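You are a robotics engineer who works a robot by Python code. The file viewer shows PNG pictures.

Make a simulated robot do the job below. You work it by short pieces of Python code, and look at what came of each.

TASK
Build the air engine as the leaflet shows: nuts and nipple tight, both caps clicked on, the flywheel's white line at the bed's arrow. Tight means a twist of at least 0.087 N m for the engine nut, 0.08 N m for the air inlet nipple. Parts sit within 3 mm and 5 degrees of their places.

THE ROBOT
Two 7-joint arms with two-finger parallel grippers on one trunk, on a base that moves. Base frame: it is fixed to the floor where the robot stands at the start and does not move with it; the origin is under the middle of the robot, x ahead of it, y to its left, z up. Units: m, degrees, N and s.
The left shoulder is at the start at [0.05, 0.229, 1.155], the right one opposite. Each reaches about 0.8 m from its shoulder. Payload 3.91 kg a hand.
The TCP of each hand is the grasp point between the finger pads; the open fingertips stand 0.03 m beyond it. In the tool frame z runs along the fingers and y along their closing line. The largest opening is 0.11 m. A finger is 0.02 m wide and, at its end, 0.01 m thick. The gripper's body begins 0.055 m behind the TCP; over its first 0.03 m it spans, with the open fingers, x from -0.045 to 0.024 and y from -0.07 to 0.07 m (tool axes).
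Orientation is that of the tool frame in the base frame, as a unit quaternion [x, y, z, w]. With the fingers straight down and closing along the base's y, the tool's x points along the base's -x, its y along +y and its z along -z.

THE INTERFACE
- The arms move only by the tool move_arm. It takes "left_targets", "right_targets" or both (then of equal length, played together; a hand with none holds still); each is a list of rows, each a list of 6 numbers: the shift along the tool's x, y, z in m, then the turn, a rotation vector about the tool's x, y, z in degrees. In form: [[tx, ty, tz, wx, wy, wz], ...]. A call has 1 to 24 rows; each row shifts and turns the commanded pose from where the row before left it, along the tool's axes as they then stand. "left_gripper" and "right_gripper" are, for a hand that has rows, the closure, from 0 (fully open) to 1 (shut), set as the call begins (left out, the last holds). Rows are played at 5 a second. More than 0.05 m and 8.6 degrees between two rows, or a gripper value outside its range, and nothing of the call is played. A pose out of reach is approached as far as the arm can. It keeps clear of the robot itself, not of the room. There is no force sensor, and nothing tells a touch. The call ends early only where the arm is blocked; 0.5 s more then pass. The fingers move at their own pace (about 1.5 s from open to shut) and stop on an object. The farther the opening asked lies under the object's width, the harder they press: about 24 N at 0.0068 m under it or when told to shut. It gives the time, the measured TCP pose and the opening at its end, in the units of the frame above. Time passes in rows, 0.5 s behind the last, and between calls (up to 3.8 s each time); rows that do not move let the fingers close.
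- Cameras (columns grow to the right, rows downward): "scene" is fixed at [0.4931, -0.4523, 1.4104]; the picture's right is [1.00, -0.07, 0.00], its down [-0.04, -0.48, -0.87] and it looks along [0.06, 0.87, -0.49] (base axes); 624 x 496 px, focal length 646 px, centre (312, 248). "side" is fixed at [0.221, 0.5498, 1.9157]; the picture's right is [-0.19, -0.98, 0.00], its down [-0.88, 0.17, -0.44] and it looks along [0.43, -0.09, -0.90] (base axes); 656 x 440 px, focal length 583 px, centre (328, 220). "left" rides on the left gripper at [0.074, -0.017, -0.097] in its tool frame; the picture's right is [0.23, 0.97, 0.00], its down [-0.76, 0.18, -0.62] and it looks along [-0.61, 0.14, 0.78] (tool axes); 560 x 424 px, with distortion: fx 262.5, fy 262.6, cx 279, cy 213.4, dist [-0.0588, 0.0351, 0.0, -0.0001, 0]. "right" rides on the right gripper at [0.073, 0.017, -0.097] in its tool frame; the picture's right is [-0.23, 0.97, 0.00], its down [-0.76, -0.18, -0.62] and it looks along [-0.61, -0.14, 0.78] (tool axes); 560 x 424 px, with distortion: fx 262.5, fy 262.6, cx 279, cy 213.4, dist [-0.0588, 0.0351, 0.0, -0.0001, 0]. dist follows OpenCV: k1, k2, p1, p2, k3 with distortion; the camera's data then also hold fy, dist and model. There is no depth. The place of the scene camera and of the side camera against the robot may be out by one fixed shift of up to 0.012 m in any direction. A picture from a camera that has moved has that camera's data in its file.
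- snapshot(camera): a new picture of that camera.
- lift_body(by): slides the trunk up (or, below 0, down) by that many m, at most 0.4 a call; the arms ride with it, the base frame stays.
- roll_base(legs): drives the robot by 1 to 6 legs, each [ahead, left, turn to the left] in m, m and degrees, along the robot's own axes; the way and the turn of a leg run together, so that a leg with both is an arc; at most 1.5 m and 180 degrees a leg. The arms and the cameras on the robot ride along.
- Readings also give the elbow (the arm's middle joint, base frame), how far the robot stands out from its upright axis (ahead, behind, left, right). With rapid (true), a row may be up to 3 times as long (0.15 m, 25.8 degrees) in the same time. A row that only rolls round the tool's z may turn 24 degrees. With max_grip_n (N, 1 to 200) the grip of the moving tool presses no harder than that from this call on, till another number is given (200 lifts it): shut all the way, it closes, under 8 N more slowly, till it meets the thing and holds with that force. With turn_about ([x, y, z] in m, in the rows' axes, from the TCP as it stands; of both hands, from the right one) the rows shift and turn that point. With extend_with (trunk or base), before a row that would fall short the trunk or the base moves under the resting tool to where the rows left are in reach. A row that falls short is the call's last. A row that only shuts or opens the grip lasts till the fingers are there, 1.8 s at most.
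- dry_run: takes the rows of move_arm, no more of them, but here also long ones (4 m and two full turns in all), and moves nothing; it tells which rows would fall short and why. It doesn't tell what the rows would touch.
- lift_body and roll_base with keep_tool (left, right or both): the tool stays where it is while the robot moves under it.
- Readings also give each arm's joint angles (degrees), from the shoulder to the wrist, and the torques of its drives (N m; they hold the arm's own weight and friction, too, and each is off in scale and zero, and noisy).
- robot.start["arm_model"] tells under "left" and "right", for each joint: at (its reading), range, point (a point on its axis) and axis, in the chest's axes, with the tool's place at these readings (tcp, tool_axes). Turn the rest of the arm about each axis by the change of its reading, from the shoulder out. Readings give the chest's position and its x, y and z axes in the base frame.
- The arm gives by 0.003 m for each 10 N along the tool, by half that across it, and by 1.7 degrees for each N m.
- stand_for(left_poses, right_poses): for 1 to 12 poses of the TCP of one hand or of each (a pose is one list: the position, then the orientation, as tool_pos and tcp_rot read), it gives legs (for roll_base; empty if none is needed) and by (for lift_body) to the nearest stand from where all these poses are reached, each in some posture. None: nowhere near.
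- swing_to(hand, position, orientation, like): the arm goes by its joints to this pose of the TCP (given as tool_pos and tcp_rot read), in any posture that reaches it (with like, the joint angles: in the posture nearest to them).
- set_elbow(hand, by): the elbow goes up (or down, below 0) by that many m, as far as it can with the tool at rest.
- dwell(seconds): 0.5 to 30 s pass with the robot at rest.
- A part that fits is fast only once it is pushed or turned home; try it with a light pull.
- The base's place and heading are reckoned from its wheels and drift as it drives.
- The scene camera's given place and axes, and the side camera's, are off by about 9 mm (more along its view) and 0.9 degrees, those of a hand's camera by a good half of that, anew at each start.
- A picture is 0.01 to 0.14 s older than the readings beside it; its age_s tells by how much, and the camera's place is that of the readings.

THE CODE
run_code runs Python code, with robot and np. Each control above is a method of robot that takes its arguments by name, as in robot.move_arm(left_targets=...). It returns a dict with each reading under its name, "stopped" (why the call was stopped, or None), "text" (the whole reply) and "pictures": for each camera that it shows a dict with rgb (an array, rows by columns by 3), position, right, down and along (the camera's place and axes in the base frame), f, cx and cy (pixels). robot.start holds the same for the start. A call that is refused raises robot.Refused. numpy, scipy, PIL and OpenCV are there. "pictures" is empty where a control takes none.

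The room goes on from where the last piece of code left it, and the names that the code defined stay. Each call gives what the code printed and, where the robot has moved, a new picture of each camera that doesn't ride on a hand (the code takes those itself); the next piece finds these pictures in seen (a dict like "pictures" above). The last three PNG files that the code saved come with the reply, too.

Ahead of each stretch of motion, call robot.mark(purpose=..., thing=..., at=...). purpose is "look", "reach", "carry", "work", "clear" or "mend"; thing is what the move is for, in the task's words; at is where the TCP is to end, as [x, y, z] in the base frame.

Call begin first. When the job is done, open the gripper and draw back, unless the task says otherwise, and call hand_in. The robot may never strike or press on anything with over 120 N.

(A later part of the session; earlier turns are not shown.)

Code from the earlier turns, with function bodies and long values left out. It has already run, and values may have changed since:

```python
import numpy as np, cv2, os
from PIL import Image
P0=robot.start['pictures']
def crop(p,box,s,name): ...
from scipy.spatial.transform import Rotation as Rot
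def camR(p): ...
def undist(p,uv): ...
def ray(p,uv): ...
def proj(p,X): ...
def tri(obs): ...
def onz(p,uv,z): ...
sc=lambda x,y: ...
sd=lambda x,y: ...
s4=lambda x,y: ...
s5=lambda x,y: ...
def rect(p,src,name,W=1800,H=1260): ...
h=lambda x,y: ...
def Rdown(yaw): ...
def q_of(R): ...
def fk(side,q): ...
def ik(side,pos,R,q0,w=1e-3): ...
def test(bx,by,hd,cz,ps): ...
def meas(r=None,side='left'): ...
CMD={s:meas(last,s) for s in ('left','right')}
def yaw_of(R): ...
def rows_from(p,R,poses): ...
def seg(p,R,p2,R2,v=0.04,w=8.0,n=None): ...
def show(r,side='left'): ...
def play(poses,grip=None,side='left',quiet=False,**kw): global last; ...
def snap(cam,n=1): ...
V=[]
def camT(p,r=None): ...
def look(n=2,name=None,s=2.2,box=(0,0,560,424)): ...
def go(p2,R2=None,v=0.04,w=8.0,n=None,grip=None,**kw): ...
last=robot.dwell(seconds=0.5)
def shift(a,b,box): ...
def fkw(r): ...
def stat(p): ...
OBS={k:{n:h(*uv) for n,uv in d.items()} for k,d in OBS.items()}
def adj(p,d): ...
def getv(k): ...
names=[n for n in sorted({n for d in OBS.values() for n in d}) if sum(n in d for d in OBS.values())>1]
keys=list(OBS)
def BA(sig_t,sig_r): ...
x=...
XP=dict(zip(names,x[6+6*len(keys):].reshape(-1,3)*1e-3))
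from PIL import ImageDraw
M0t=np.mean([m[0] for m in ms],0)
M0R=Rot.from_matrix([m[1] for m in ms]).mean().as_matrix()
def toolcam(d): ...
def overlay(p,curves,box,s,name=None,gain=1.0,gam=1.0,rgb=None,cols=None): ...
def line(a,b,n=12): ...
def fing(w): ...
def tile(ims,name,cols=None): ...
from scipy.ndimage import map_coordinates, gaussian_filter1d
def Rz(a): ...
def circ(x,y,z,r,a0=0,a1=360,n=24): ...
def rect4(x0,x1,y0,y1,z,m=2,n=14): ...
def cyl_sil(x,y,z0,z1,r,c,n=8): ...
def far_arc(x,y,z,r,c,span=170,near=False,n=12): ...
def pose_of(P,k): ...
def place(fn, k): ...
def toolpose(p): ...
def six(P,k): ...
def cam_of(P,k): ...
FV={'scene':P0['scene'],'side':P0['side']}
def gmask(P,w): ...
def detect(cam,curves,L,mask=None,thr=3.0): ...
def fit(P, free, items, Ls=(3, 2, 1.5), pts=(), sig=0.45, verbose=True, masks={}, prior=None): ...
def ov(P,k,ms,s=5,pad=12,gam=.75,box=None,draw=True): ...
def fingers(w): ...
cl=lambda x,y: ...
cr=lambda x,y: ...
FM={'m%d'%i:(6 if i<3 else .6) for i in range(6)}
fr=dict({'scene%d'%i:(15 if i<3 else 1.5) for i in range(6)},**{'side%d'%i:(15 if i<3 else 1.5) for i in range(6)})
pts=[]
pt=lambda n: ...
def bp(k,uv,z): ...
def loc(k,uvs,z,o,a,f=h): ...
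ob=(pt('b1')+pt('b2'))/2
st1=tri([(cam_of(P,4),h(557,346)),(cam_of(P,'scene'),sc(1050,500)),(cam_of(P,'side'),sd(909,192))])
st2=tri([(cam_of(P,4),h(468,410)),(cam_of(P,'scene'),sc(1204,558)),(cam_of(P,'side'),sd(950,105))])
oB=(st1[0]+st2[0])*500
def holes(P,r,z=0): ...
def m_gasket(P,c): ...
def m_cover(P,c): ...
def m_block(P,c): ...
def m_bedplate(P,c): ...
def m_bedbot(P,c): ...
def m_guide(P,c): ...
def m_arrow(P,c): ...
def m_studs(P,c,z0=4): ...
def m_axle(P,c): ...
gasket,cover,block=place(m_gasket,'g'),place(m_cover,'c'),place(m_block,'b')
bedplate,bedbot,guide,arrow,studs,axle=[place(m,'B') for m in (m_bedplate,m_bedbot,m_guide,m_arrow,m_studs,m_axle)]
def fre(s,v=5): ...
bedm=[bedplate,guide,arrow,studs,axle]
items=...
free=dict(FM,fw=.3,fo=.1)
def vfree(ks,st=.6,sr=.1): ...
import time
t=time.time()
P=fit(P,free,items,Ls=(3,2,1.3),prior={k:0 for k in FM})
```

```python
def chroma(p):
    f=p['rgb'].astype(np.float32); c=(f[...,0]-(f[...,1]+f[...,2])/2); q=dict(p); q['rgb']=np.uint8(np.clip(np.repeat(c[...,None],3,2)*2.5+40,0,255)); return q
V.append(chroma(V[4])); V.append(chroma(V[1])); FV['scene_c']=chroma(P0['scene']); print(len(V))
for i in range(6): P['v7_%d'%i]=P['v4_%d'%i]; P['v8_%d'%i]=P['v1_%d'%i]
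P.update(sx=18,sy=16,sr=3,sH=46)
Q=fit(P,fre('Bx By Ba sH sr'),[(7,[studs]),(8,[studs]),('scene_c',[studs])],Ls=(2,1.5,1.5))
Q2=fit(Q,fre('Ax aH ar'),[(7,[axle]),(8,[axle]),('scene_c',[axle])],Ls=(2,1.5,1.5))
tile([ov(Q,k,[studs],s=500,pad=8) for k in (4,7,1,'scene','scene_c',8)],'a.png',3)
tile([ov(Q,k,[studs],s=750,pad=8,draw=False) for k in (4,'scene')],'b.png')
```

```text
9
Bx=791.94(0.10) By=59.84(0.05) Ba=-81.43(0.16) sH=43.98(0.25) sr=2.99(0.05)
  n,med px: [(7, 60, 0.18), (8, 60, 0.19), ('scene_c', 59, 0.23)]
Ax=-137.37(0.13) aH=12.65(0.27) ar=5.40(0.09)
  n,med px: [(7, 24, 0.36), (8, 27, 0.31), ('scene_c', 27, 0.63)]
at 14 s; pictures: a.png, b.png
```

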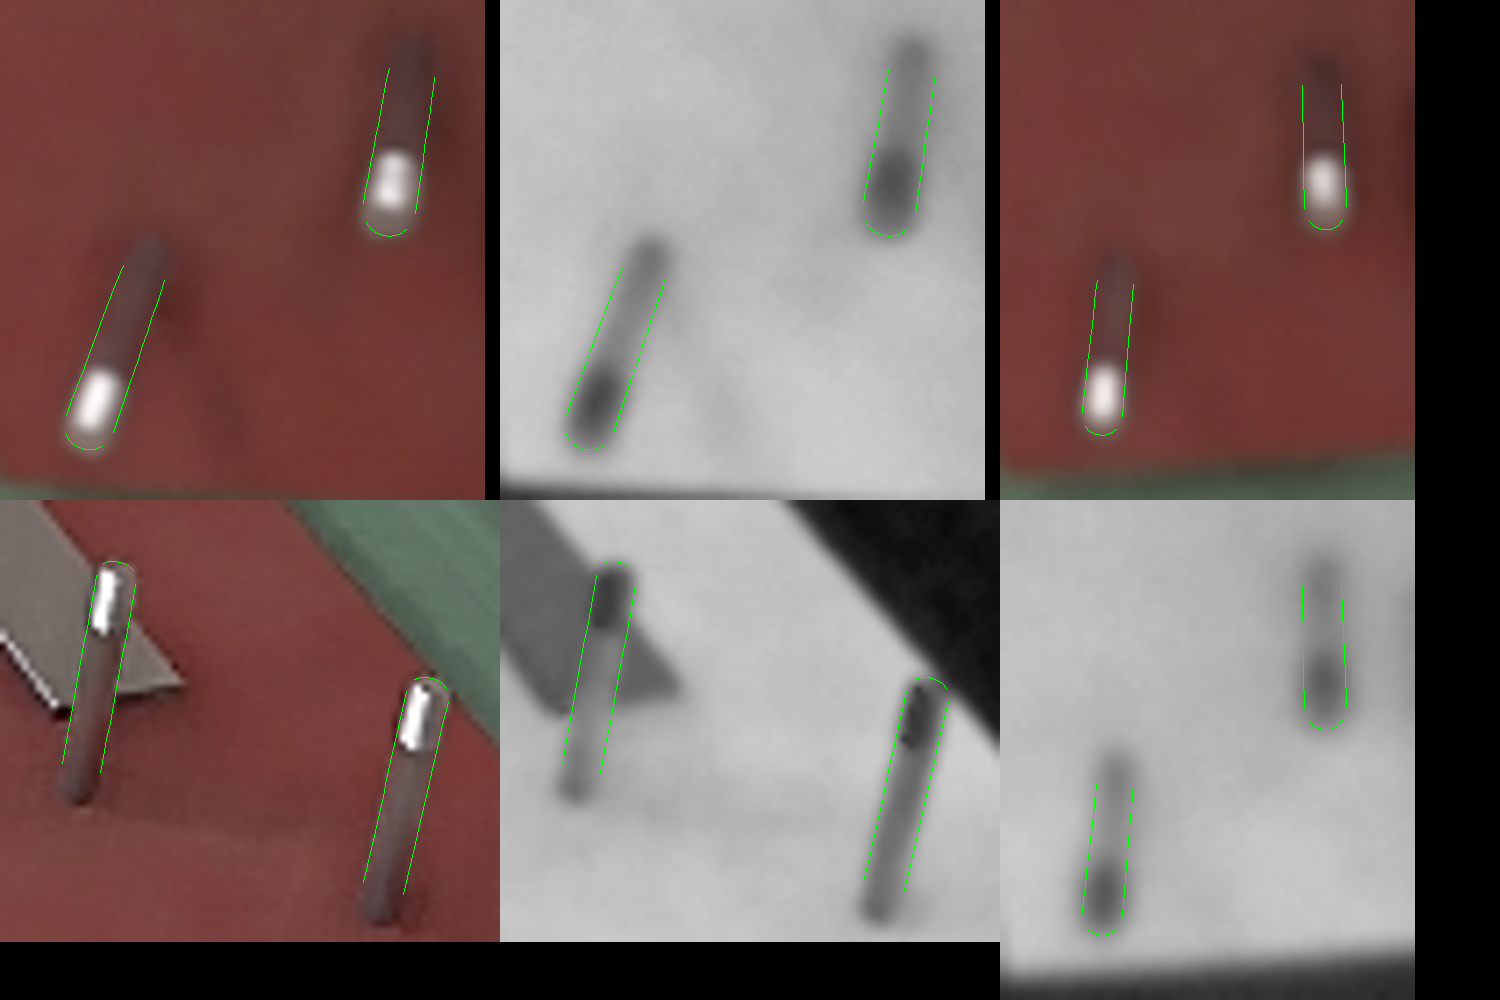

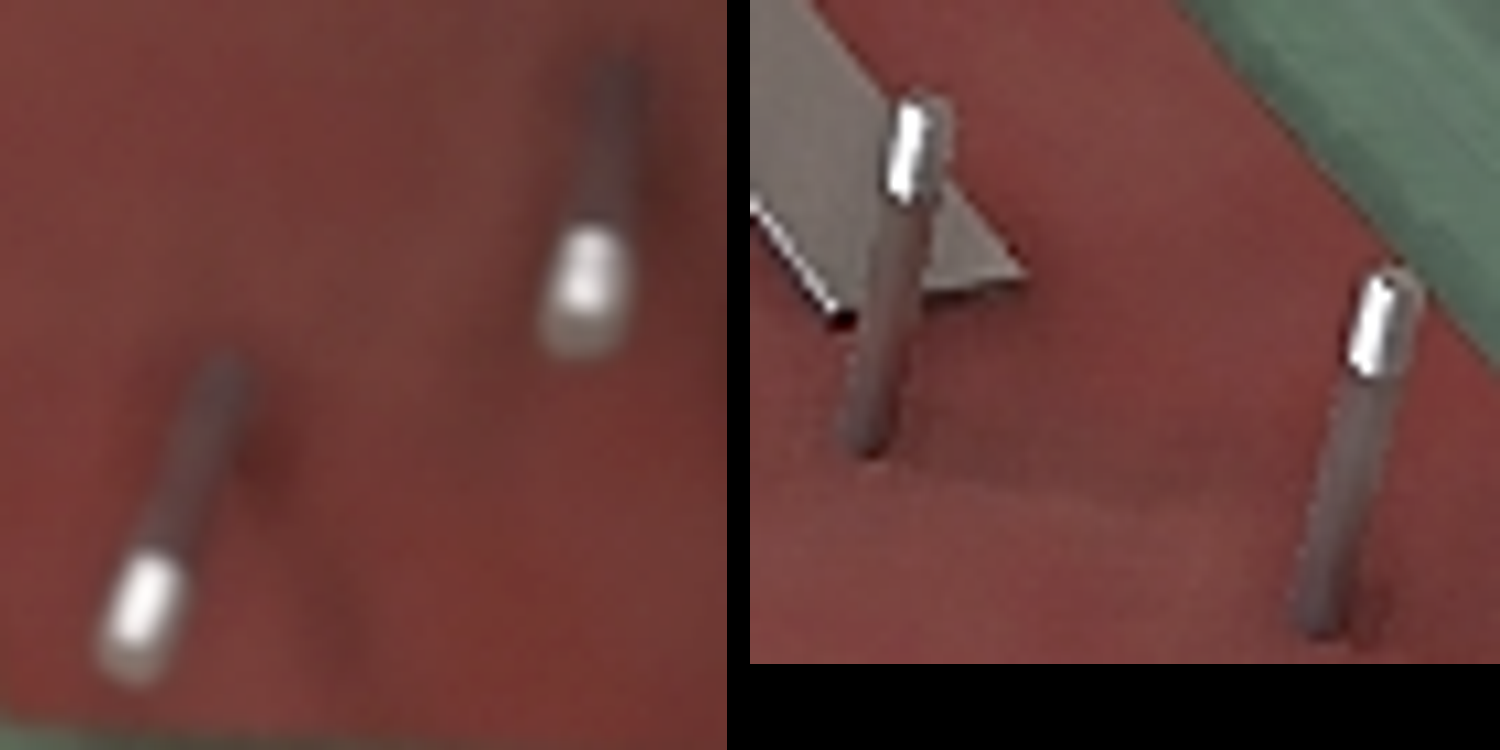

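```python
def cam_of(P,k):
    if isinstance(k,tuple):
        q=toolcam(six(P,'m')); q['rgb']=V[k[1]]['rgb']; q['w']=V[k[1]]['w']; return q
    if isinstance(k,str): return adj(FV[k],six(P,k.split('_')[0]))
    return adj(adj(V[k],six(P,'v%d_'%V[k].get('alias',k))),six(P,'m'))
V[7]['alias']=4;V[8]['alias']=1
def box_sil(x0,x1,y0,y1,zt,zb,r,c,n=14,m=3,bottom=True):
    o=[]
    for ax,sg,e in ((1,-1,y0),(0,1,x1),(1,1,y1),(0,-1,x0)):
        d=sg*(c[ax]-e)
        if d>0:
            if not bottom: continue
            zc=zb+r; a=np.arctan2(d+r,c[2]-zc); off=-r+r*np.cos(a); z=zc-r*np.sin(a)
        else:
            zc=zt-r; a=np.arctan2(-d-r,c[2]-zc); off=-r+r*np.cos(a); z=zc+r*np.sin(a)
        e2=e+sg*off
        o.append(line([x0+m,e2,z],[x1-m,e2,z],n) if ax==1 else line([e2,y0+m,z],[e2,y1-m,z],n))
    return o
def m_bedplate(P,c): return box_sil(P['B0'],P['B1'],-P['BW']/2,P['BW']/2,0,-P['BH'],P['Br'],c,n=20,bottom=False)
def m_bedall(P,c): return box_sil(P['B0'],P['B1'],-P['BW']/2,P['BW']/2,0,-P['BH'],P['Br'],c,n=20)
def m_guide(P,c): return box_sil(P['G0'],P['G1'],-P['GW']/2,P['GW']/2,P['GH'],0,.3,c,bottom=False,m=2)
def m_axtop(P,c): return [circ(P['Ax'],0,P['aH'],P['ar']-.3,n=16)]
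def m_axside(P,c): return cyl_sil(P['Ax'],0,3,P['aH']-1,P['ar'],c,n=6)
bedplate,bedall,guide,axtop,axside=[place(m,'B') for m in (m_bedplate,m_bedall,m_guide,m_axtop,m_axside)]
def m_block(P,c): return rect4(P['b0'],P['b1'],-P['bW']/2,P['bW']/2,0)+holes(P,P['bh'])
block=place(m_block,'b')
P.update(Bx=791.5,By=59.8,sH=44,sr=3,Br=1.5,BH=12,ar=5,GW=24)
bedm=[bedplate,guide,arrow,axtop]
items=[(0,[gasket,cover,block,bedplate,guide,arrow]),(1,[gasket,block]+bedm),(4,bedm),(5,[gasket,cover,block]+bedm),(6,[gasket,block,arrow,axtop]),('scene',[gasket,cover,block]+bedm),('side',[gasket,cover,block,bedplate,guide]),(7,[studs,axside]),(8,[studs,axside]),('scene_c',[studs,axside])]+[(('f',i),[fingers(.11)]) for i in (0,1,4)]
for k in ('sx','sy','bpx'): free.pop(k)
free['Br']=1
P=fit(P,free,items,Ls=(2.5,1.8,1.3),prior={k:0 for k in FM})
tile([ov(P,4,bedm+[studs,axside,bedall],s=1400)],'a.png');ov(P,'scene',bedm+[studs,axside,bedall],s=1100).save('c.png')
```

```text
m0=-2.49(0.22) m1=6.15(0.17) m2=3.60(0.26) m3=-0.49(0.07) m4=0.57(0.08) m5=-0.44(0.04) fw=19.21(0.06) fo=0.09(0.10) gL=58.03(0.13) gW=48.06(0.12) gh=3.52(0.05) gc=7.97(0.05) cL=58.48(0.14) cW=48.23(0.13) ch=3.18(0.06) cc=3.98(0.08) b0=-32.83(0.13) b1=32.71(0.11) bW=50.08(0.14) bh=3.07(0.05) B0=-194.08(0.38) B1=44.39(0.20) BW=114.38(0.73) G0=-93.07(0.19) G1=-33.16(0.39) GW=24.16(0.44) GH=3.59(0.34) Ax=-136.98(0.20) Aw=7.87(0.18) At=-40.63(0.33) sH=44.87(0.33) sr=3.00(0.05) aH=15.19(0.25) ar=5.09(0.07) gx=619.52(0.39) gy=180.12(0.36) gz=874.70(0.52) ga=-81.22(0.13) cx=552.86(0.40) cy=138.28(0.37) cz=877.02(0.54) ca=21.63(0.15) bx=603.63(0.40) by=293.73(0.39) bz=891.79(0.52) ba=-80.92(0.14) Bx=792.14(0.49) By=59.55(0.41) Bz=874.32(0.56) Ba=-81.11(0.09) scene0=3.62(1.50) side0=1.51(2.99) scene1=21.54(1.30) side1=-1.67(3.04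) scene2=-2.57(0.95) side2=11.69(2.06) scene3=0.81(0.08) side3=0.56(0.15) scene4=1.35(0.10) side4=0.41(0.15) scene5=0.53(0.09) side5=0.80(0.10) v0_0=-0.19(0.48) v0_1=-0.11(0.49) v0_2=0.07(0.41) v0_3=0.02(0.06) v0_4=0.07(0.06) v0_5=-0.09(0.06) v1_0=0.66(0.42) v1_1=-0.01(0.45) v1_2=-0.05(0.35) v1_3=-0.01(0.07) v1_4=0.02(0.06) v1_5=0.02(0.05) v4_0=-1.06(0.42) v4_1=0.09(0.43) v4_2=-0.66(0.36) v4_3=-0.04(0.08) v4_4=-0.10(0.07) v4_5=-0.02(0.07) v5_0=0.06(0.41) v5_1=-0.31(0.40) v5_2=0.20(0.33) v5_3=-0.01(0.07) v5_4=0.01(0.07) v5_5=0.04(0.06) v6_0=0.68(0.43) v6_1=-0.37(0.44) v6_2=-0.19(0.41) v6_3=0.03(0.08) v6_4=-0.01(0.07) v6_5=0.06(0.07) Br=1.94(0.69)
  n,med px: [(0, 374, 0.13), (1, 281, 0.09), (4, 109, 0.08), (5, 299, 0.13), (6, 198, 0.2), ('scene', 412, 0.16), ('side', 373, 0.12), (7, 72, 0.16), (8, 72, 0.18), ('scene_c', 71, 0.18), (('f', 0), 88, 0.09), (('f', 1), 88, 0.06), (('f', 4), 88, 0.07)]
at 14 s; pictures: a.png, c.png
```

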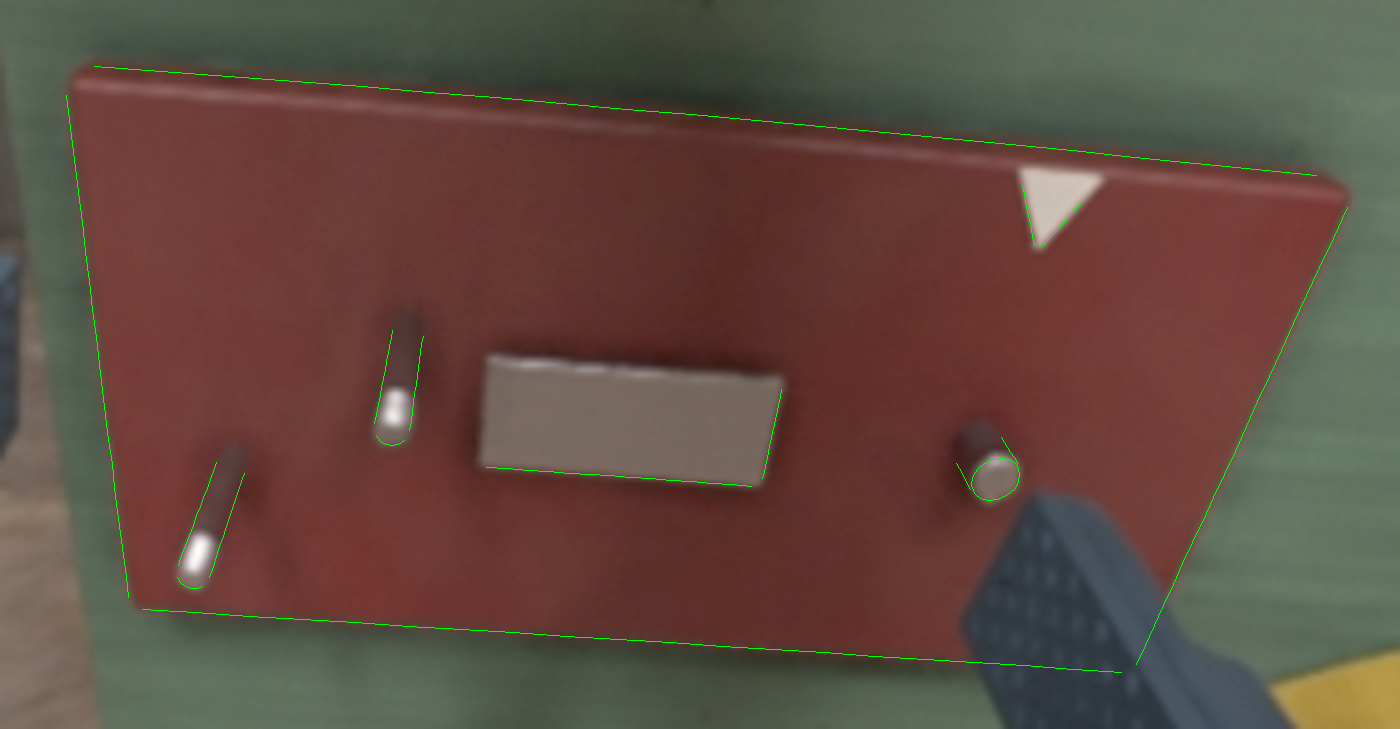

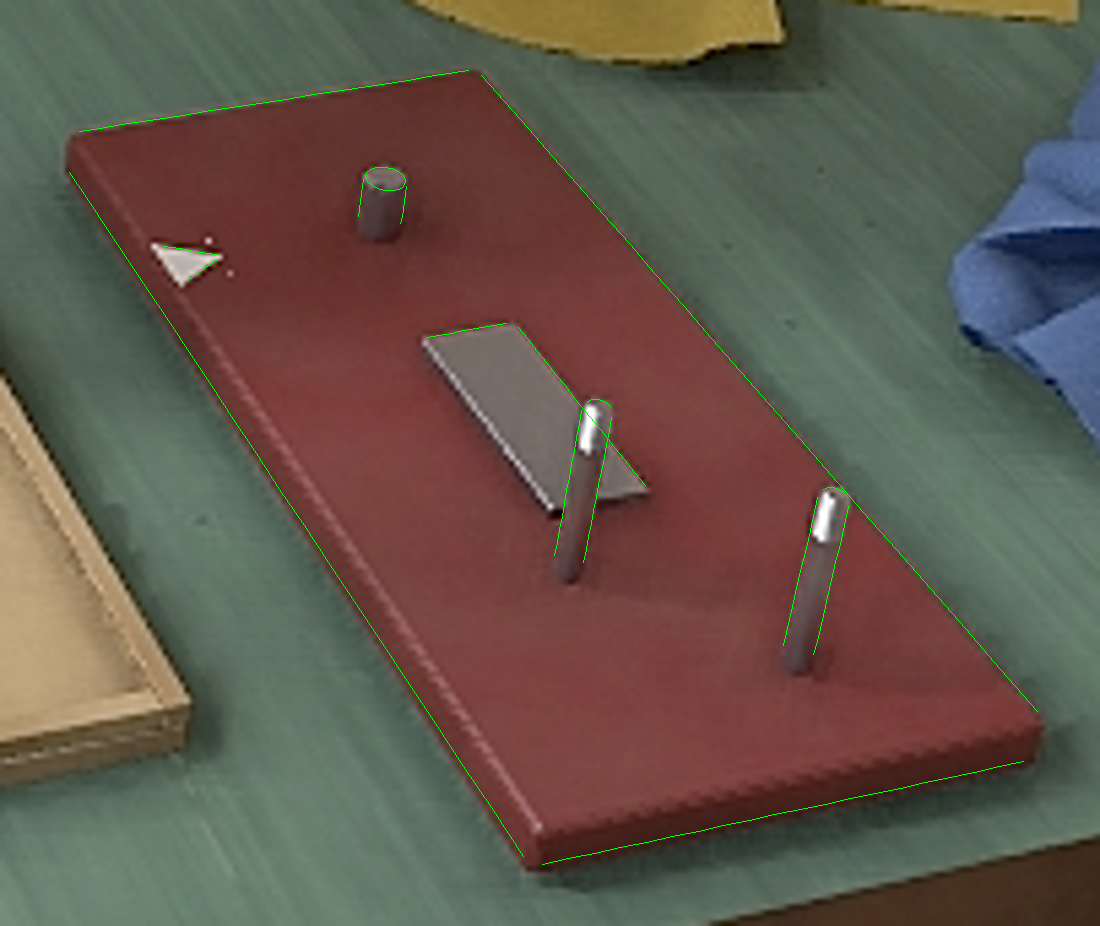

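```python
def m_blockbot(P,c):
    a,b,w=P['b0'],P['b1'],P['bW']/2; bot=rect4(a,b,-w,w,-P['bH']); near=[c[1]<-w,c[0]>b,c[1]>w,c[0]<a]
    return [e for e,nr in zip(bot,near) if nr]
def m_coverbot(P,c):
    a,b,w=-P['cL']/2,P['cL']/2,P['cW']/2; bot=rect4(a,b,-w,w,-P['cH']); near=[c[1]<-w,c[0]>b,c[1]>w,c[0]<a]
    return [e for e,nr in zip(bot,near) if nr]
blockbot,coverbot=place(m_blockbot,'b'),place(m_coverbot,'c')
P.update(bH=25,cH=10)
P=fit(P,fre('bH cH'),[('scene',[blockbot,coverbot]),(0,[blockbot]),(6,[blockbot,coverbot]),(1,[blockbot])],Ls=(3,2))
tile([ov(P,'scene',[block,blockbot,cover,coverbot],s=750),ov(P,6,[block,blockbot],s=750,pad=35)],'a.png')
def ortho(P,k,z,x0,x1,y0,y1,s=4,o=None,a=0,gam=.75,grid=10):
    # top view of plane z; picture right = local x, up = local y
    c=cam_of(P,k); xs=np.arange(x0,x1,1/s); ys=np.arange(y1,y0,-1/s); X,Y=np.meshgrid(xs,ys)
    W=np.stack([X,Y,np.zeros_like(X)],-1)@Rz(a).T+(np.r_[o[:2],z] if o is not None else [0,0,z])
    uv=proj(c,W*1e-3).astype(np.float32); im=cv2.remap(c['rgb'],uv[...,0],uv[...,1],cv2.INTER_CUBIC)
    im=Image.fromarray(np.uint8(255*(im/255.)**gam)); d=ImageDraw.Draw(im)
    if grid:
        for gx in np.arange(np.ceil(x0/grid)*grid,x1,grid):
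            for gy in np.arange(np.ceil(y0/grid)*grid,y1,grid):
                u,v=(gx-x0)*s,(y1-gy)*s; d.line([u-2,v,u+2,v],fill=(0,255,255)); d.line([u,v-2,u,v+2],fill=(0,255,255))
            if round(gx/grid)%2==0: d.text(((gx-x0)*s-6,2),'%g'%gx,fill=(255,255,0))
        for gy in np.arange(np.ceil(y0/grid)*grid,y1,grid):
            if round(gy/grid)%2==0: d.text((2,(y1-gy)*s-5),'%g'%gy,fill=(255,255,0))
    return im
print('tray corner top',tri([(cam_of(P,4),h(539,40)),(cam_of(P,5),h(446,445)),(cam_of(P,'scene'),sc(787,693)),(cam_of(P,1),h(589,186))]))
print('tray corner top2',tri([(cam_of(P,'side'),sd(1235,795)),(cam_of(P,5),h(121,195)),(cam_of(P,'scene'),sc(266,797))]))
tile([ortho(P,k,877,480,670,20,360,s=3.2) for k in (6,5,'side')],'b.png')
```

```text
bH=25.47(0.22) cH=11.69(0.19)
  n,med px: [('scene', 55, 0.25), (0, 28, 0.3), (6, 50, 0.47), (1, 13, 0.32)]
tray corner top (array([0.6837, 0.0493, 0.8697]), [array([0.4, 1.9]), array([-0.4,  0.5]), array([-1.2,  0.4]), array([0.1, 0. ])])
tray corner top2 (array([0.5177, 0.0228, 0.8699]), [array([-0.1, -0.3]), array([0.1, 0.1]), array([-0.6,  0.2])])
at 14 s; pictures: a.png, b.png
```

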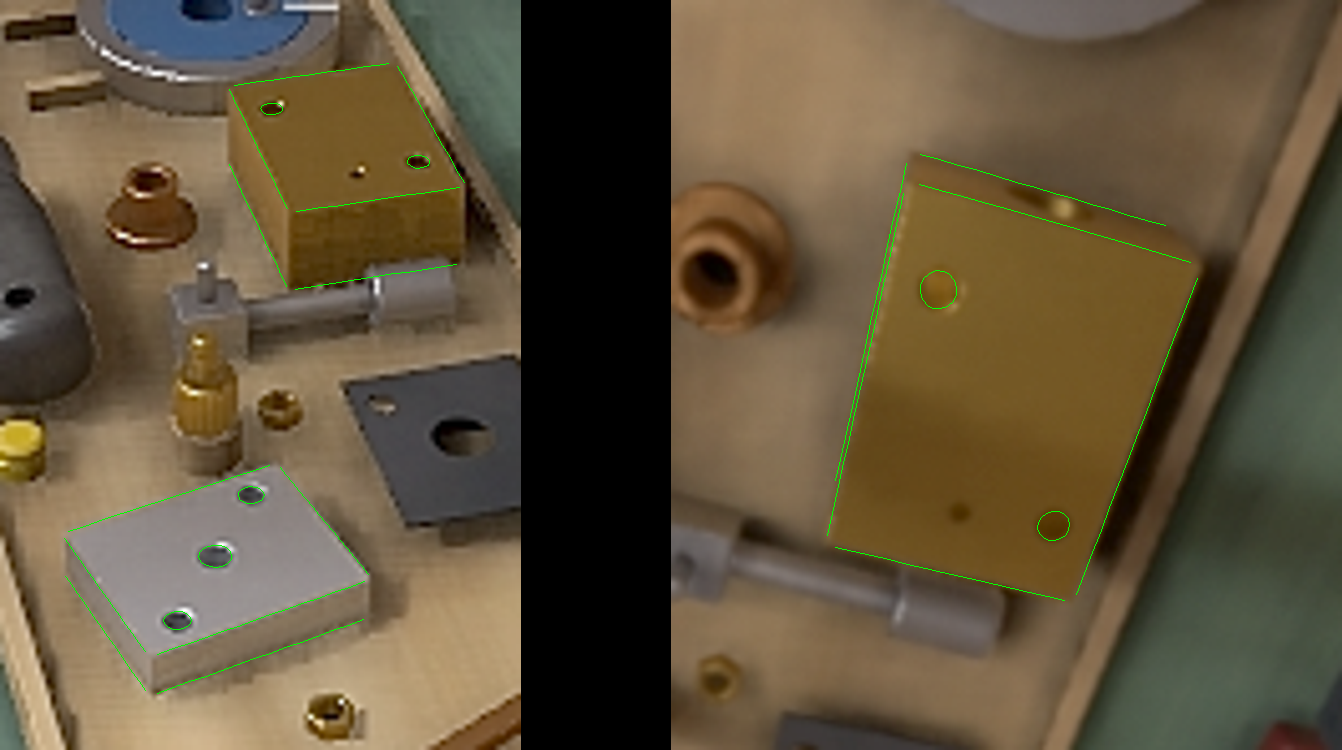

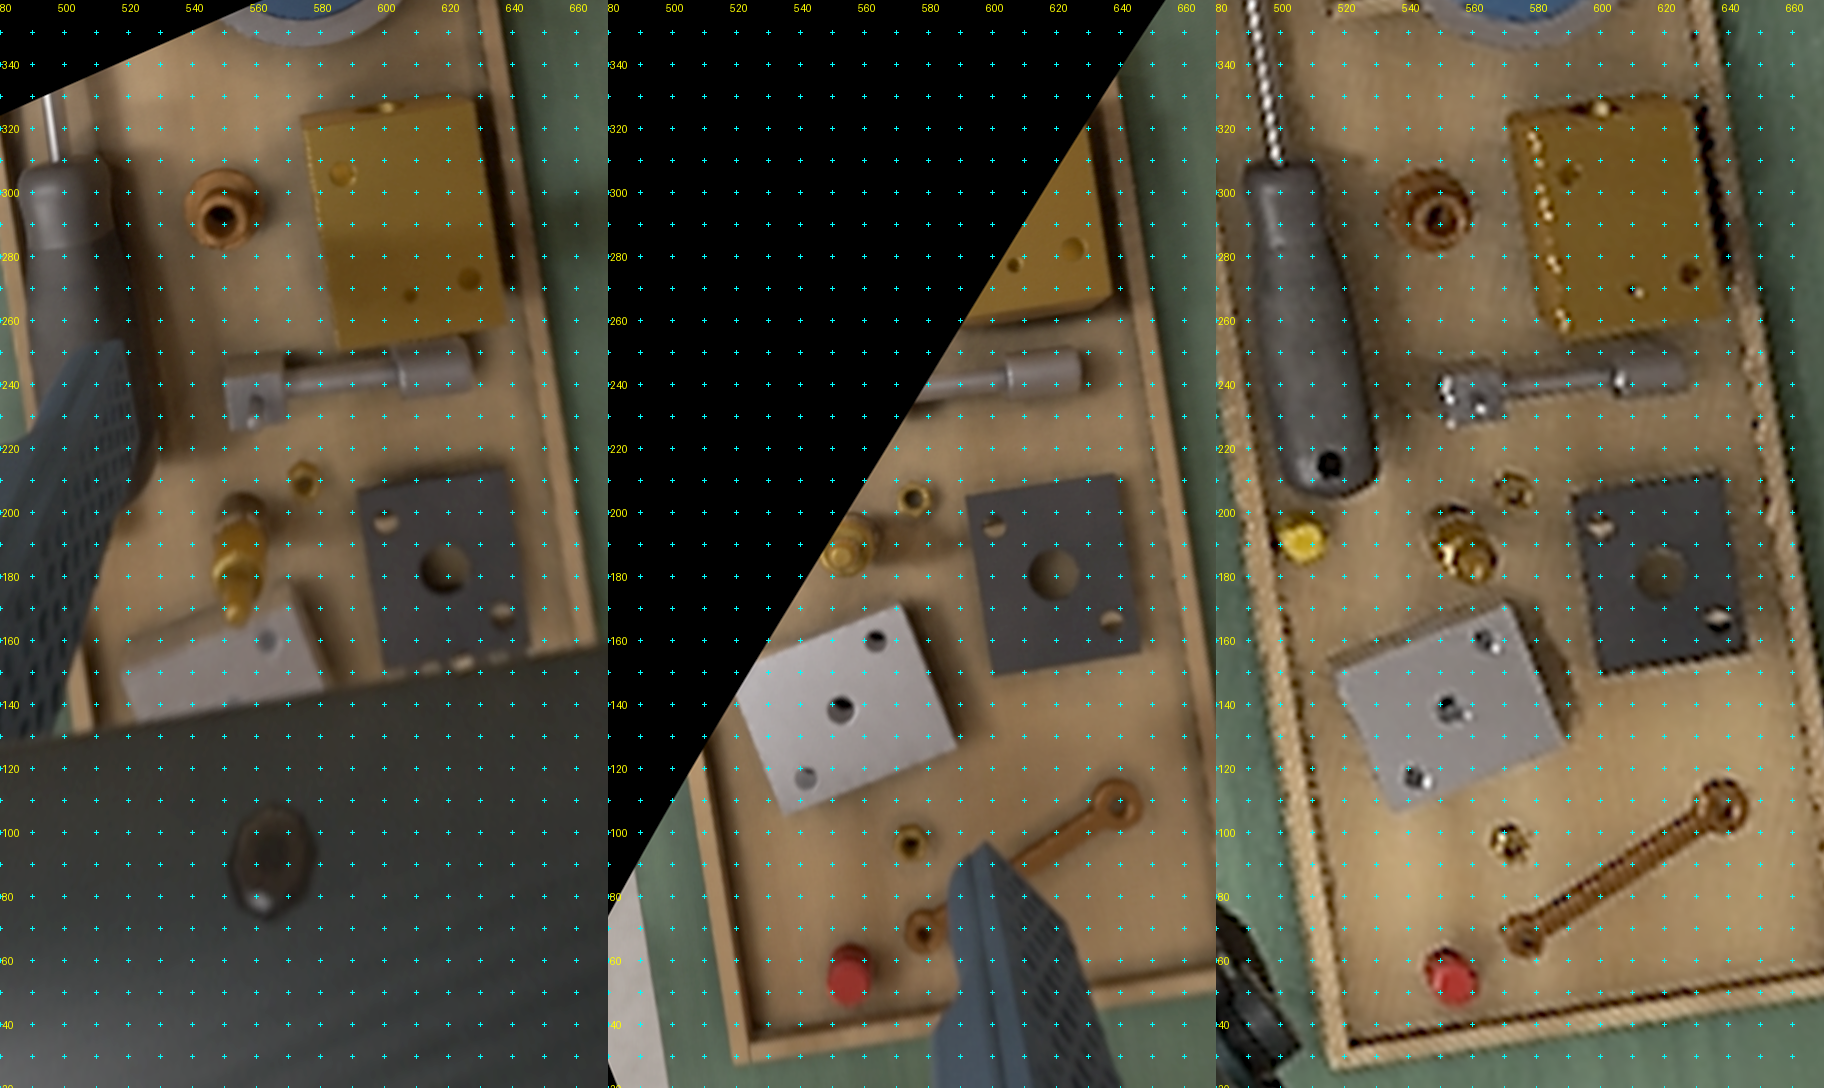

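```python
def G(wmm): return float(np.clip(1-wmm/110.2,0,1))
def look(n=2,name=None,s=2.2,box=(0,0,560,424)):
    rs=[robot.snapshot(camera='left') for i in range(n)]
    p=dict(rs[-1]['pictures']['left'])
    p['rgb']=np.uint8(np.round(np.mean([r['pictures']['left']['rgb'] for r in rs],0)))
    p['tp'],p['tR']=meas(); p['w']=last['left_width']; p['cmd']=(CMD['left'][0].copy(),CMD['left'][1].copy()); p['fk']=fkw(last)
    p['raw']=toolpose(p)
    t=(p['raw'][0]+p['tp'])/2; R=Rot.from_matrix([p['raw'][1],p['tR']]).mean([.65,.35]).as_matrix()
    p['position']=t+R@M0t; p['right'],p['down'],p['along']=(R@M0R).T
    V.append(p)
    if name: crop(p,box,s,name)
    return len(V)-1
def fixed(cam='scene',n=3):
    k='%s_%d'%(cam,len(FV)); FV[k]=snap(cam,n)[0]; return k
def tool_at(P,k):
    t,R=toolpose(adj(V[k],six(P,'v%d_'%k))); return t*1e3,R
def tilt(R): return np.round(Rot.from_matrix(R@Rdown(yaw_of(R)).T).as_rotvec(degrees=True)[:2],2)
def rep(P,k):
    t,R=tool_at(P,k); pc,Rc=V[k]['cmd']
    print('view',k,'tool',np.round(t,2),'yaw %.2f'%yaw_of(R),'tilt',tilt(R),'| -cmd',np.round(t-pc*1e3,2),np.round(Rot.from_matrix(R@Rc.T).as_rotvec(degrees=True),2),'| raw',np.round(V[k]['raw'][0]*1e3-t,1),'read',np.round(V[k]['tp']*1e3-t,1),'fk',np.round(V[k]['fk'][0]*1e3-t,1))
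    return t,R
def mm(*a): return np.array(a if len(a)==3 else a[0],float)*1e-3
def smooth(p2,R2=None,v=0.03,w=8,tail=1):
    # eased straight segment
    p,R=CMD['left']; R2=R if R2 is None else (Rdown(R2) if np.isscalar(R2) else R2)
    ps=seg(p,R,p2,R2,v,w); 
    a=ps[-2] if len(ps)>1 else (p,R)
    if tail: ps=ps[:-1]+[seg(*a,*ps[-1],n=4)[2],ps[-1]]
    return ps
play(smooth(mm(P['bx'],P['by'],930),P['ba']),grip=G(64))
k=look(name='a.png')
P=fit(P,vfree([k],.5,.08),[(k,[block,gasket])],Ls=(3,2,1.3)); rep(P,k)
P=fit(P,fre('fo',1),[(('f',k),[fingers(V[k]['w'])])]); P['fo']=0.05
ov(P,k,[block,gasket],s=1000).save('b.png')
```

```text
t15.7 pos [0.605  0.292  0.9286] yaw -80.92 err mm [ 1.37 -1.73 -1.4 ] rot [-0.24 -0.1   0.  ] w 0.0644 stop None
   q [-47.3, 56.0, 43.0, 118.5, 66.1, -92.5, -56.3] tau [0.92, 6.93, 5.11, 2.8, -0.15, 0.04, -0.03]
v9_0=0.55(0.20) v9_1=-0.54(0.21) v9_2=-0.52(0.21) v9_3=0.03(0.07) v9_4=0.03(0.07) v9_5=0.03(0.07)
  n,med px: [(9, 85, 0.15)]
view 9 tool [605.11 292.8  928.73] yaw -80.89 tilt [-0.14 -0.08] | -cmd [ 1.48 -0.93 -1.27] [-0.14 -0.08  0.03] | raw [-0.4 -1.1  0.1] read [-0.1 -0.8 -0.1] fk [-1.1 -1.5  0.3]
fo=0.23(0.04)
  n,med px: [(('f', 9), 74, 0.21)]
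at 16 s; pictures: scene, side, a.png, b.png
```

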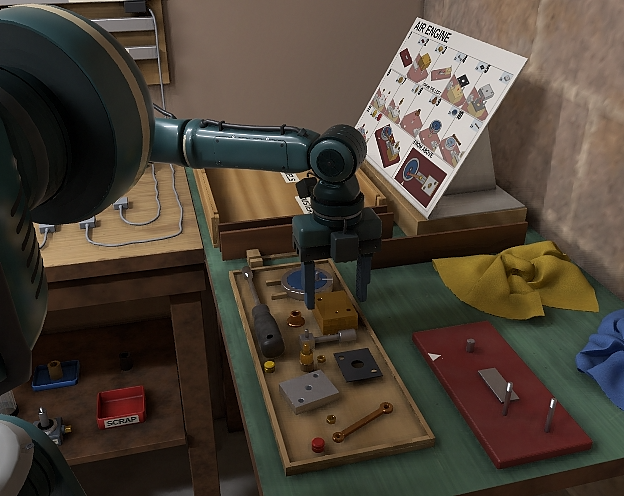

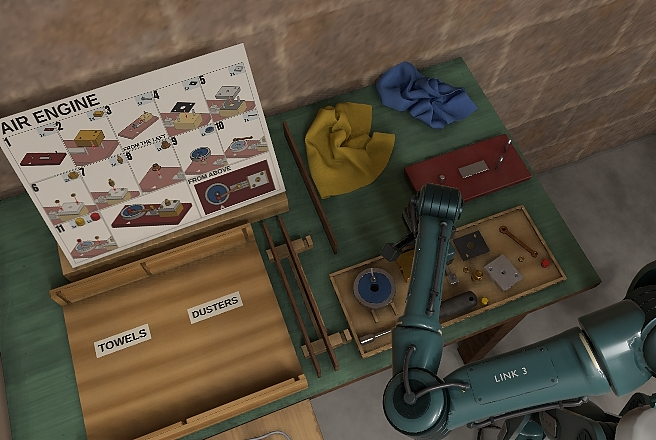

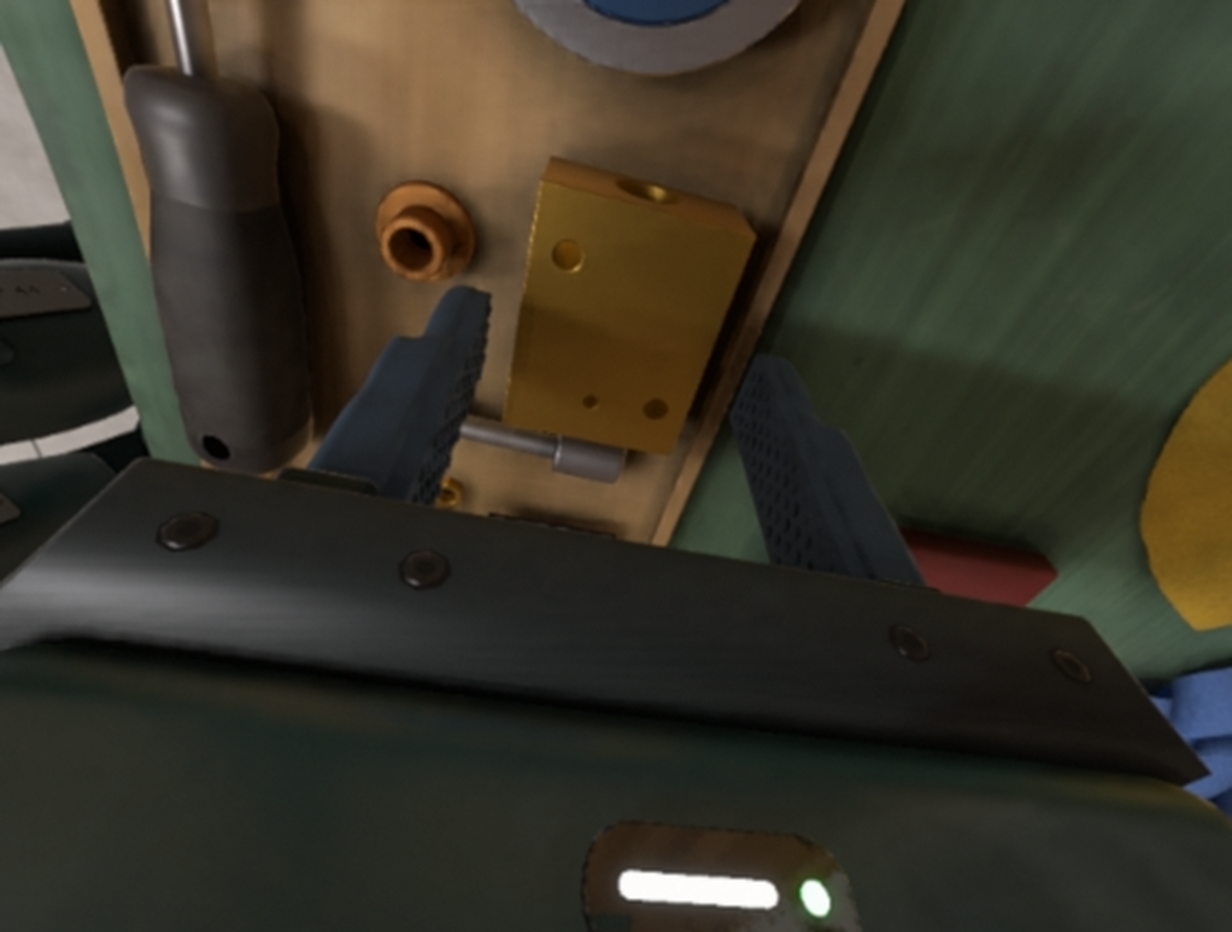

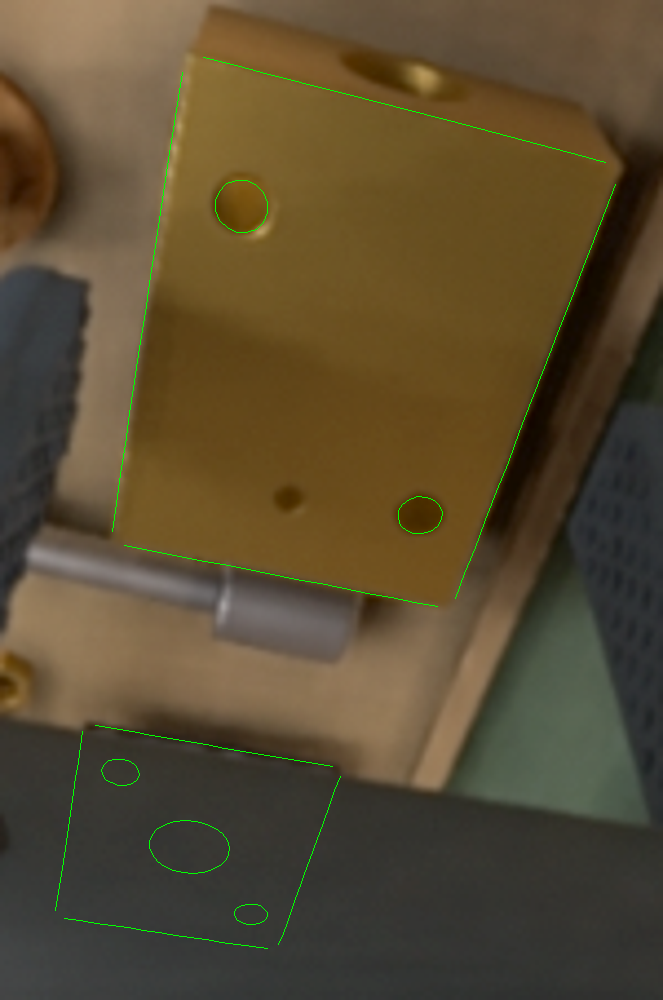

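```python
def m_bore(P,c):
    a=np.radians(np.linspace(0,360,25)); return [np.stack([np.full(25,P['b0']),P['boy']+P['bor']*np.cos(a),P['boz']+P['bor']*np.sin(a)],1)]
bore=place(m_bore,'b'); P.update(boy=0,boz=-13,bor=7.5)
P=fit(P,fre('boy boz bor bH'),[(9,[bore,blockbot])],Ls=(2.5,1.5))
ov(P,9,[bore,blockbot],s=900).save('b.png')
OFF=np.array([1.3,-0.9,-1.0])
play(smooth(mm(np.array([P['bx'],P['by'],907])-OFF),P['ba'],v=0.012))
def hold(n=1): return [CMD['left']]*n
play(hold(1),grip=1.0)
k=look(name='a.png')
P=fit(P,vfree([k],.5,.08),[(k,[block,blockbot])],Ls=(3,2,1.3)); rep(P,k)
```

```text
boy=0.23(0.16) boz=-15.48(0.33) bor=8.16(0.15) bH=27.55(0.40)
  n,med px: [(9, 38, 0.09)]
t16.6 pos [0.6029 0.292  0.9076] yaw -80.92 err mm [ 0.57 -2.63 -0.4 ] rot [-0.25  0.06  0.  ] w 0.0644 stop None
   q [-46.9, 55.5, 39.1, 116.8, 64.0, -89.1, -56.6] tau [1.5, 7.91, 5.21, 2.67, -0.11, 0.02, 0.03]
t17.7 pos [0.6027 0.2919 0.9077] yaw -80.92 err mm [ 0.37 -2.73 -0.3 ] rot [-0.25  0.06  0.  ] w 0.0498 stop None
   q [-46.9, 55.6, 39.2, 116.8, 64.1, -89.1, -56.6] tau [1.4, 7.62, 5.08, 2.34, 0.14, 0.02, -0.03]
v10_0=0.93(0.18) v10_1=-0.12(0.18) v10_2=-0.45(0.16) v10_3=-0.01(0.07) v10_4=0.04(0.07) v10_5=0.04(0.07)
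  n,med px: [(10, 79, 0.17)]
view 10 tool [603.55 292.72 907.26] yaw -80.85 tilt [-0.14 -0.06] | -cmd [ 1.22 -1.92 -0.74] [-0.14 -0.06  0.07] | raw [-0.7 -0.6 -1. ] read [-0.8 -0.8  0.4] fk [-0.1 -1.1  0.3]
at 18 s; pictures: scene, side, b.png, a.png
```

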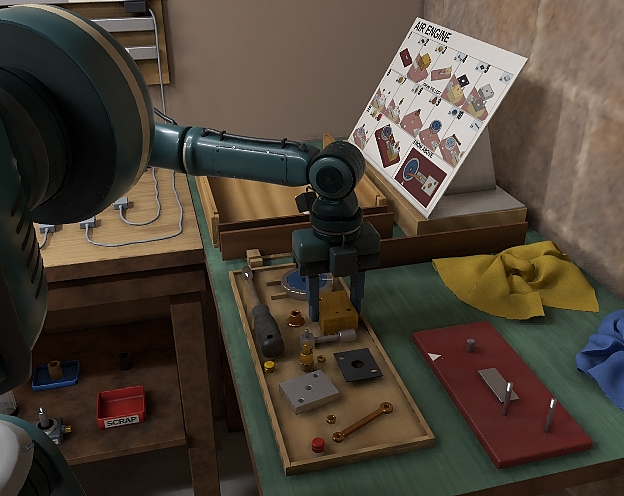

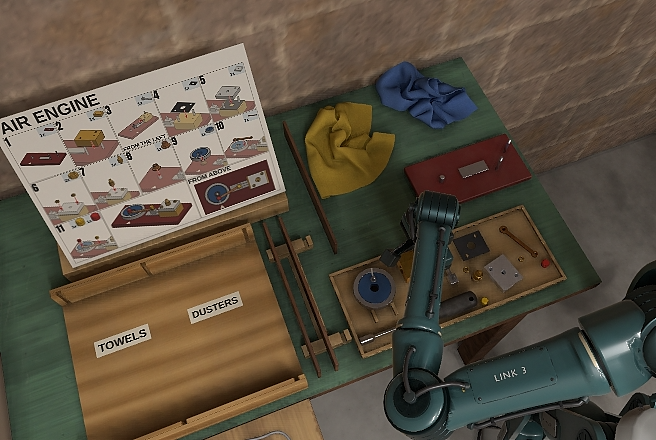

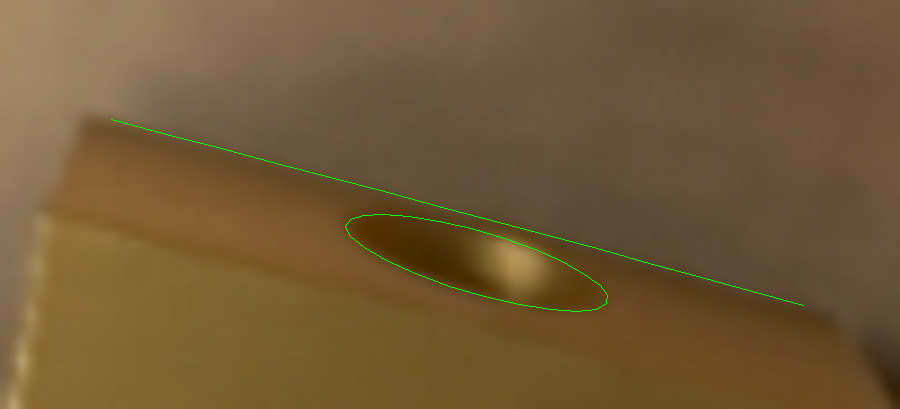

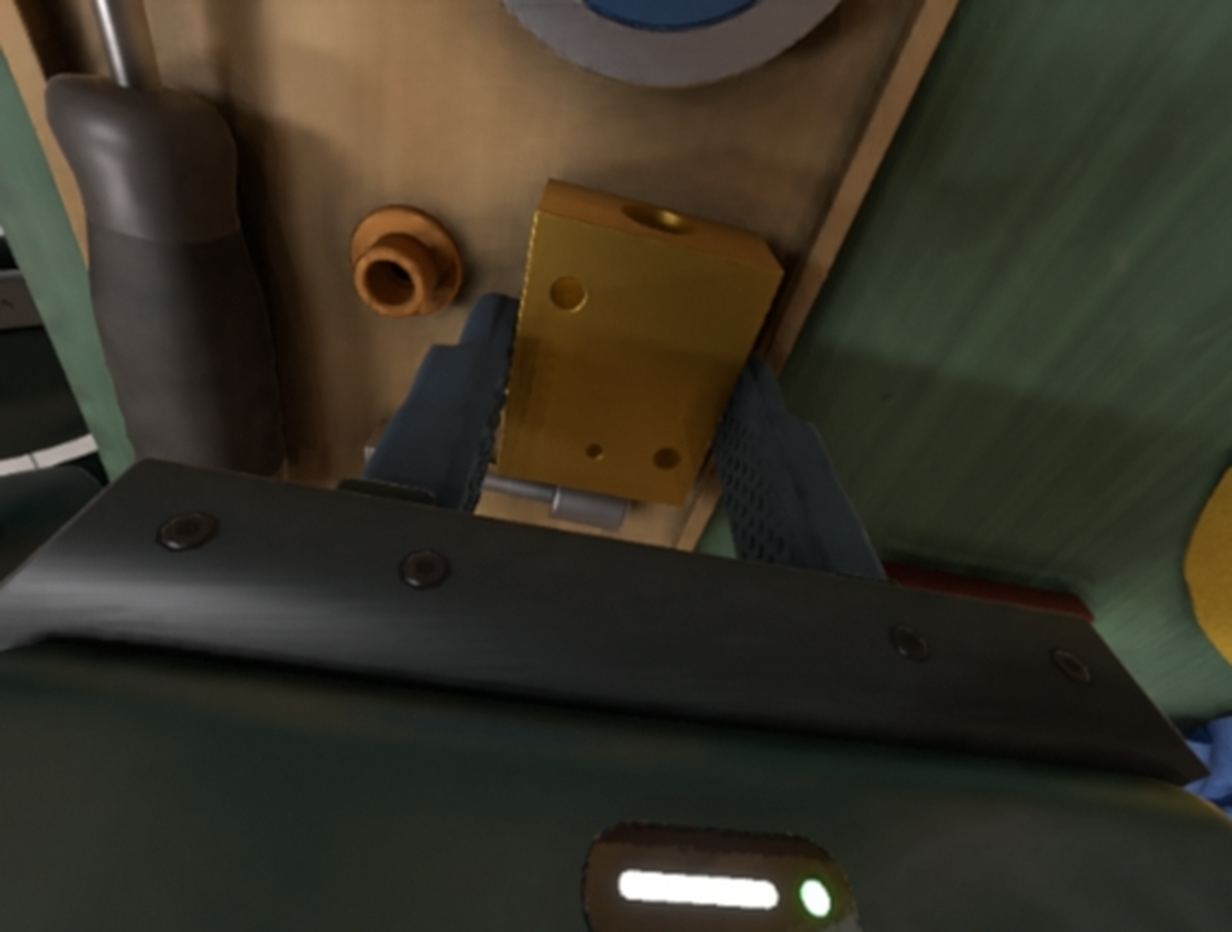

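```python
F=np.diag([-1.,1,-1])
def held(fn,k='h'):
    pl=place(fn,k)
    return lambda P,c:[cv@F for cv in pl(P,F@c)]
def inworld(m,k):
    def g(P,c):
        t,R=tool_at(P,k); return [cv@R.T+t for cv in m(P,R.T@(c-t))]
    return g
def path(wps,yaws=None,v=0.035,w=8.0,r=25,ease=True):
    # flowing path through waypoints (mm), corners rounded; yaw blended between the first and last corner
    p0,R0=CMD['left']; W=[p0*1e3]+[np.array(a,float) for a in wps]; pts=[W[0]]
    for i in range(1,len(W)-1):
        a,b,c=W[i-1],W[i],W[i+1]; la,lc=np.linalg.norm(a-b),np.linalg.norm(c-b)
        A=b+(a-b)/la*min(r,la*.5); C=b+(c-b)/lc*min(r,lc*.5)
        pts+=list(np.linspace(pts[-1],A,30)[1:])+[(1-t)**2*A+2*t*(1-t)*b+t*t*C for t in np.linspace(0,1,30)[1:]]
    pts+=list(np.linspace(pts[-1],W[-1],30)[1:]); pts=np.array(pts)
    s=np.r_[0,np.cumsum(np.linalg.norm(np.diff(pts,axis=0),axis=1))]; L=s[-1]
    y0=YAW[0]; y1=y0 if yaws is None else yaws
    s0=min(20,L*.2) if len(W)>2 else 0; s1=L-(min(15,L*.15) if len(W)>2 else 0)
    fr=np.clip((s-s0)/(s1-s0),0,1); E=Rot.from_matrix(R0@Rdown(y0).T).as_rotvec()
    cost=np.r_[0,np.cumsum(np.maximum(np.diff(s)/(v*1e3),np.abs(np.diff(fr)*(y1-y0))/w))]; T=cost[-1]
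    n=max(1,int(np.ceil(T)))
    st=np.ones(n)
    if ease and n>1: st=np.r_[.45,np.ones(n-1),.45,.15]
    elif ease: st=np.array([.75,.25])
    u=np.cumsum(st)/st.sum()*T
    out=[]
    for ui in u:
        f=np.interp(ui,cost,fr); out.append((np.array([np.interp(ui,cost,pts[:,j]) for j in range(3)])*1e-3,Rot.from_rotvec(E).as_matrix()@Rdown(y0+(y1-y0)*f)))
    YAW[0]=y1
    return out
YAW=[yaw_of(CMD['left'][1])]
def here(): return CMD['left'][0]*1e3
P.update(bH=26.3,hx=0,hy=0,hz=-15.5,ha=0,hrx=0,hry=0)
hblock,hblockbot=held(m_block),held(m_blockbot)
P=fit(P,dict(fre('hx hy hz ha'),hrx=.2,hry=.2),[(('held',10),[hblock,hblockbot])],Ls=(3,2,1.3))
robot.mark(purpose='carry',thing='cylinder block onto the studs',at=[0.792,0.0595,0.916])
c=here()
play(path([c+[0,0,65],[P['Bx']-12,P['By']+15,985],[P['Bx']-1,P['By']+1,968]],P['Ba'],v=0.03)+hold(0))
k=look(name='a.png'); ks=fixed()
P=fit(P,dict(fre('hx hy hz ha'),hrx=.5,hry=.5),[(('held',k),[hblock,hblockbot])],Ls=(3,2,1.3))
```

```text
hx=-1.28(0.09) hy=0.19(0.07) hz=-15.15(0.16) ha=0.10(0.13) hrx=-0.03(0.18) hry=0.26(0.14)
  n,med px: [(('held', 10), 81, 0.19)]
t21.8 pos [0.7913 0.0577 0.969 ] yaw -80.92 err mm [ 0.16 -2.85  1.  ] rot [-0.25  0.06  0.19] w 0.0498 stop None
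   q [-64.5, 135.3, 34.8, 86.8, 113.9, -56.4, -33.8] tau [15.53, 2.97, 5.76, -2.49, -0.08, -0.03, 0.04]
hx=-1.50(0.08) hy=0.01(0.06) hz=-15.08(0.18) ha=-0.20(0.12) hrx=-0.45(0.29) hry=0.03(0.16)
  n,med px: [(('held', 11), 83, 0.14)]
at 22 s; pictures: scene, side, a.png
```

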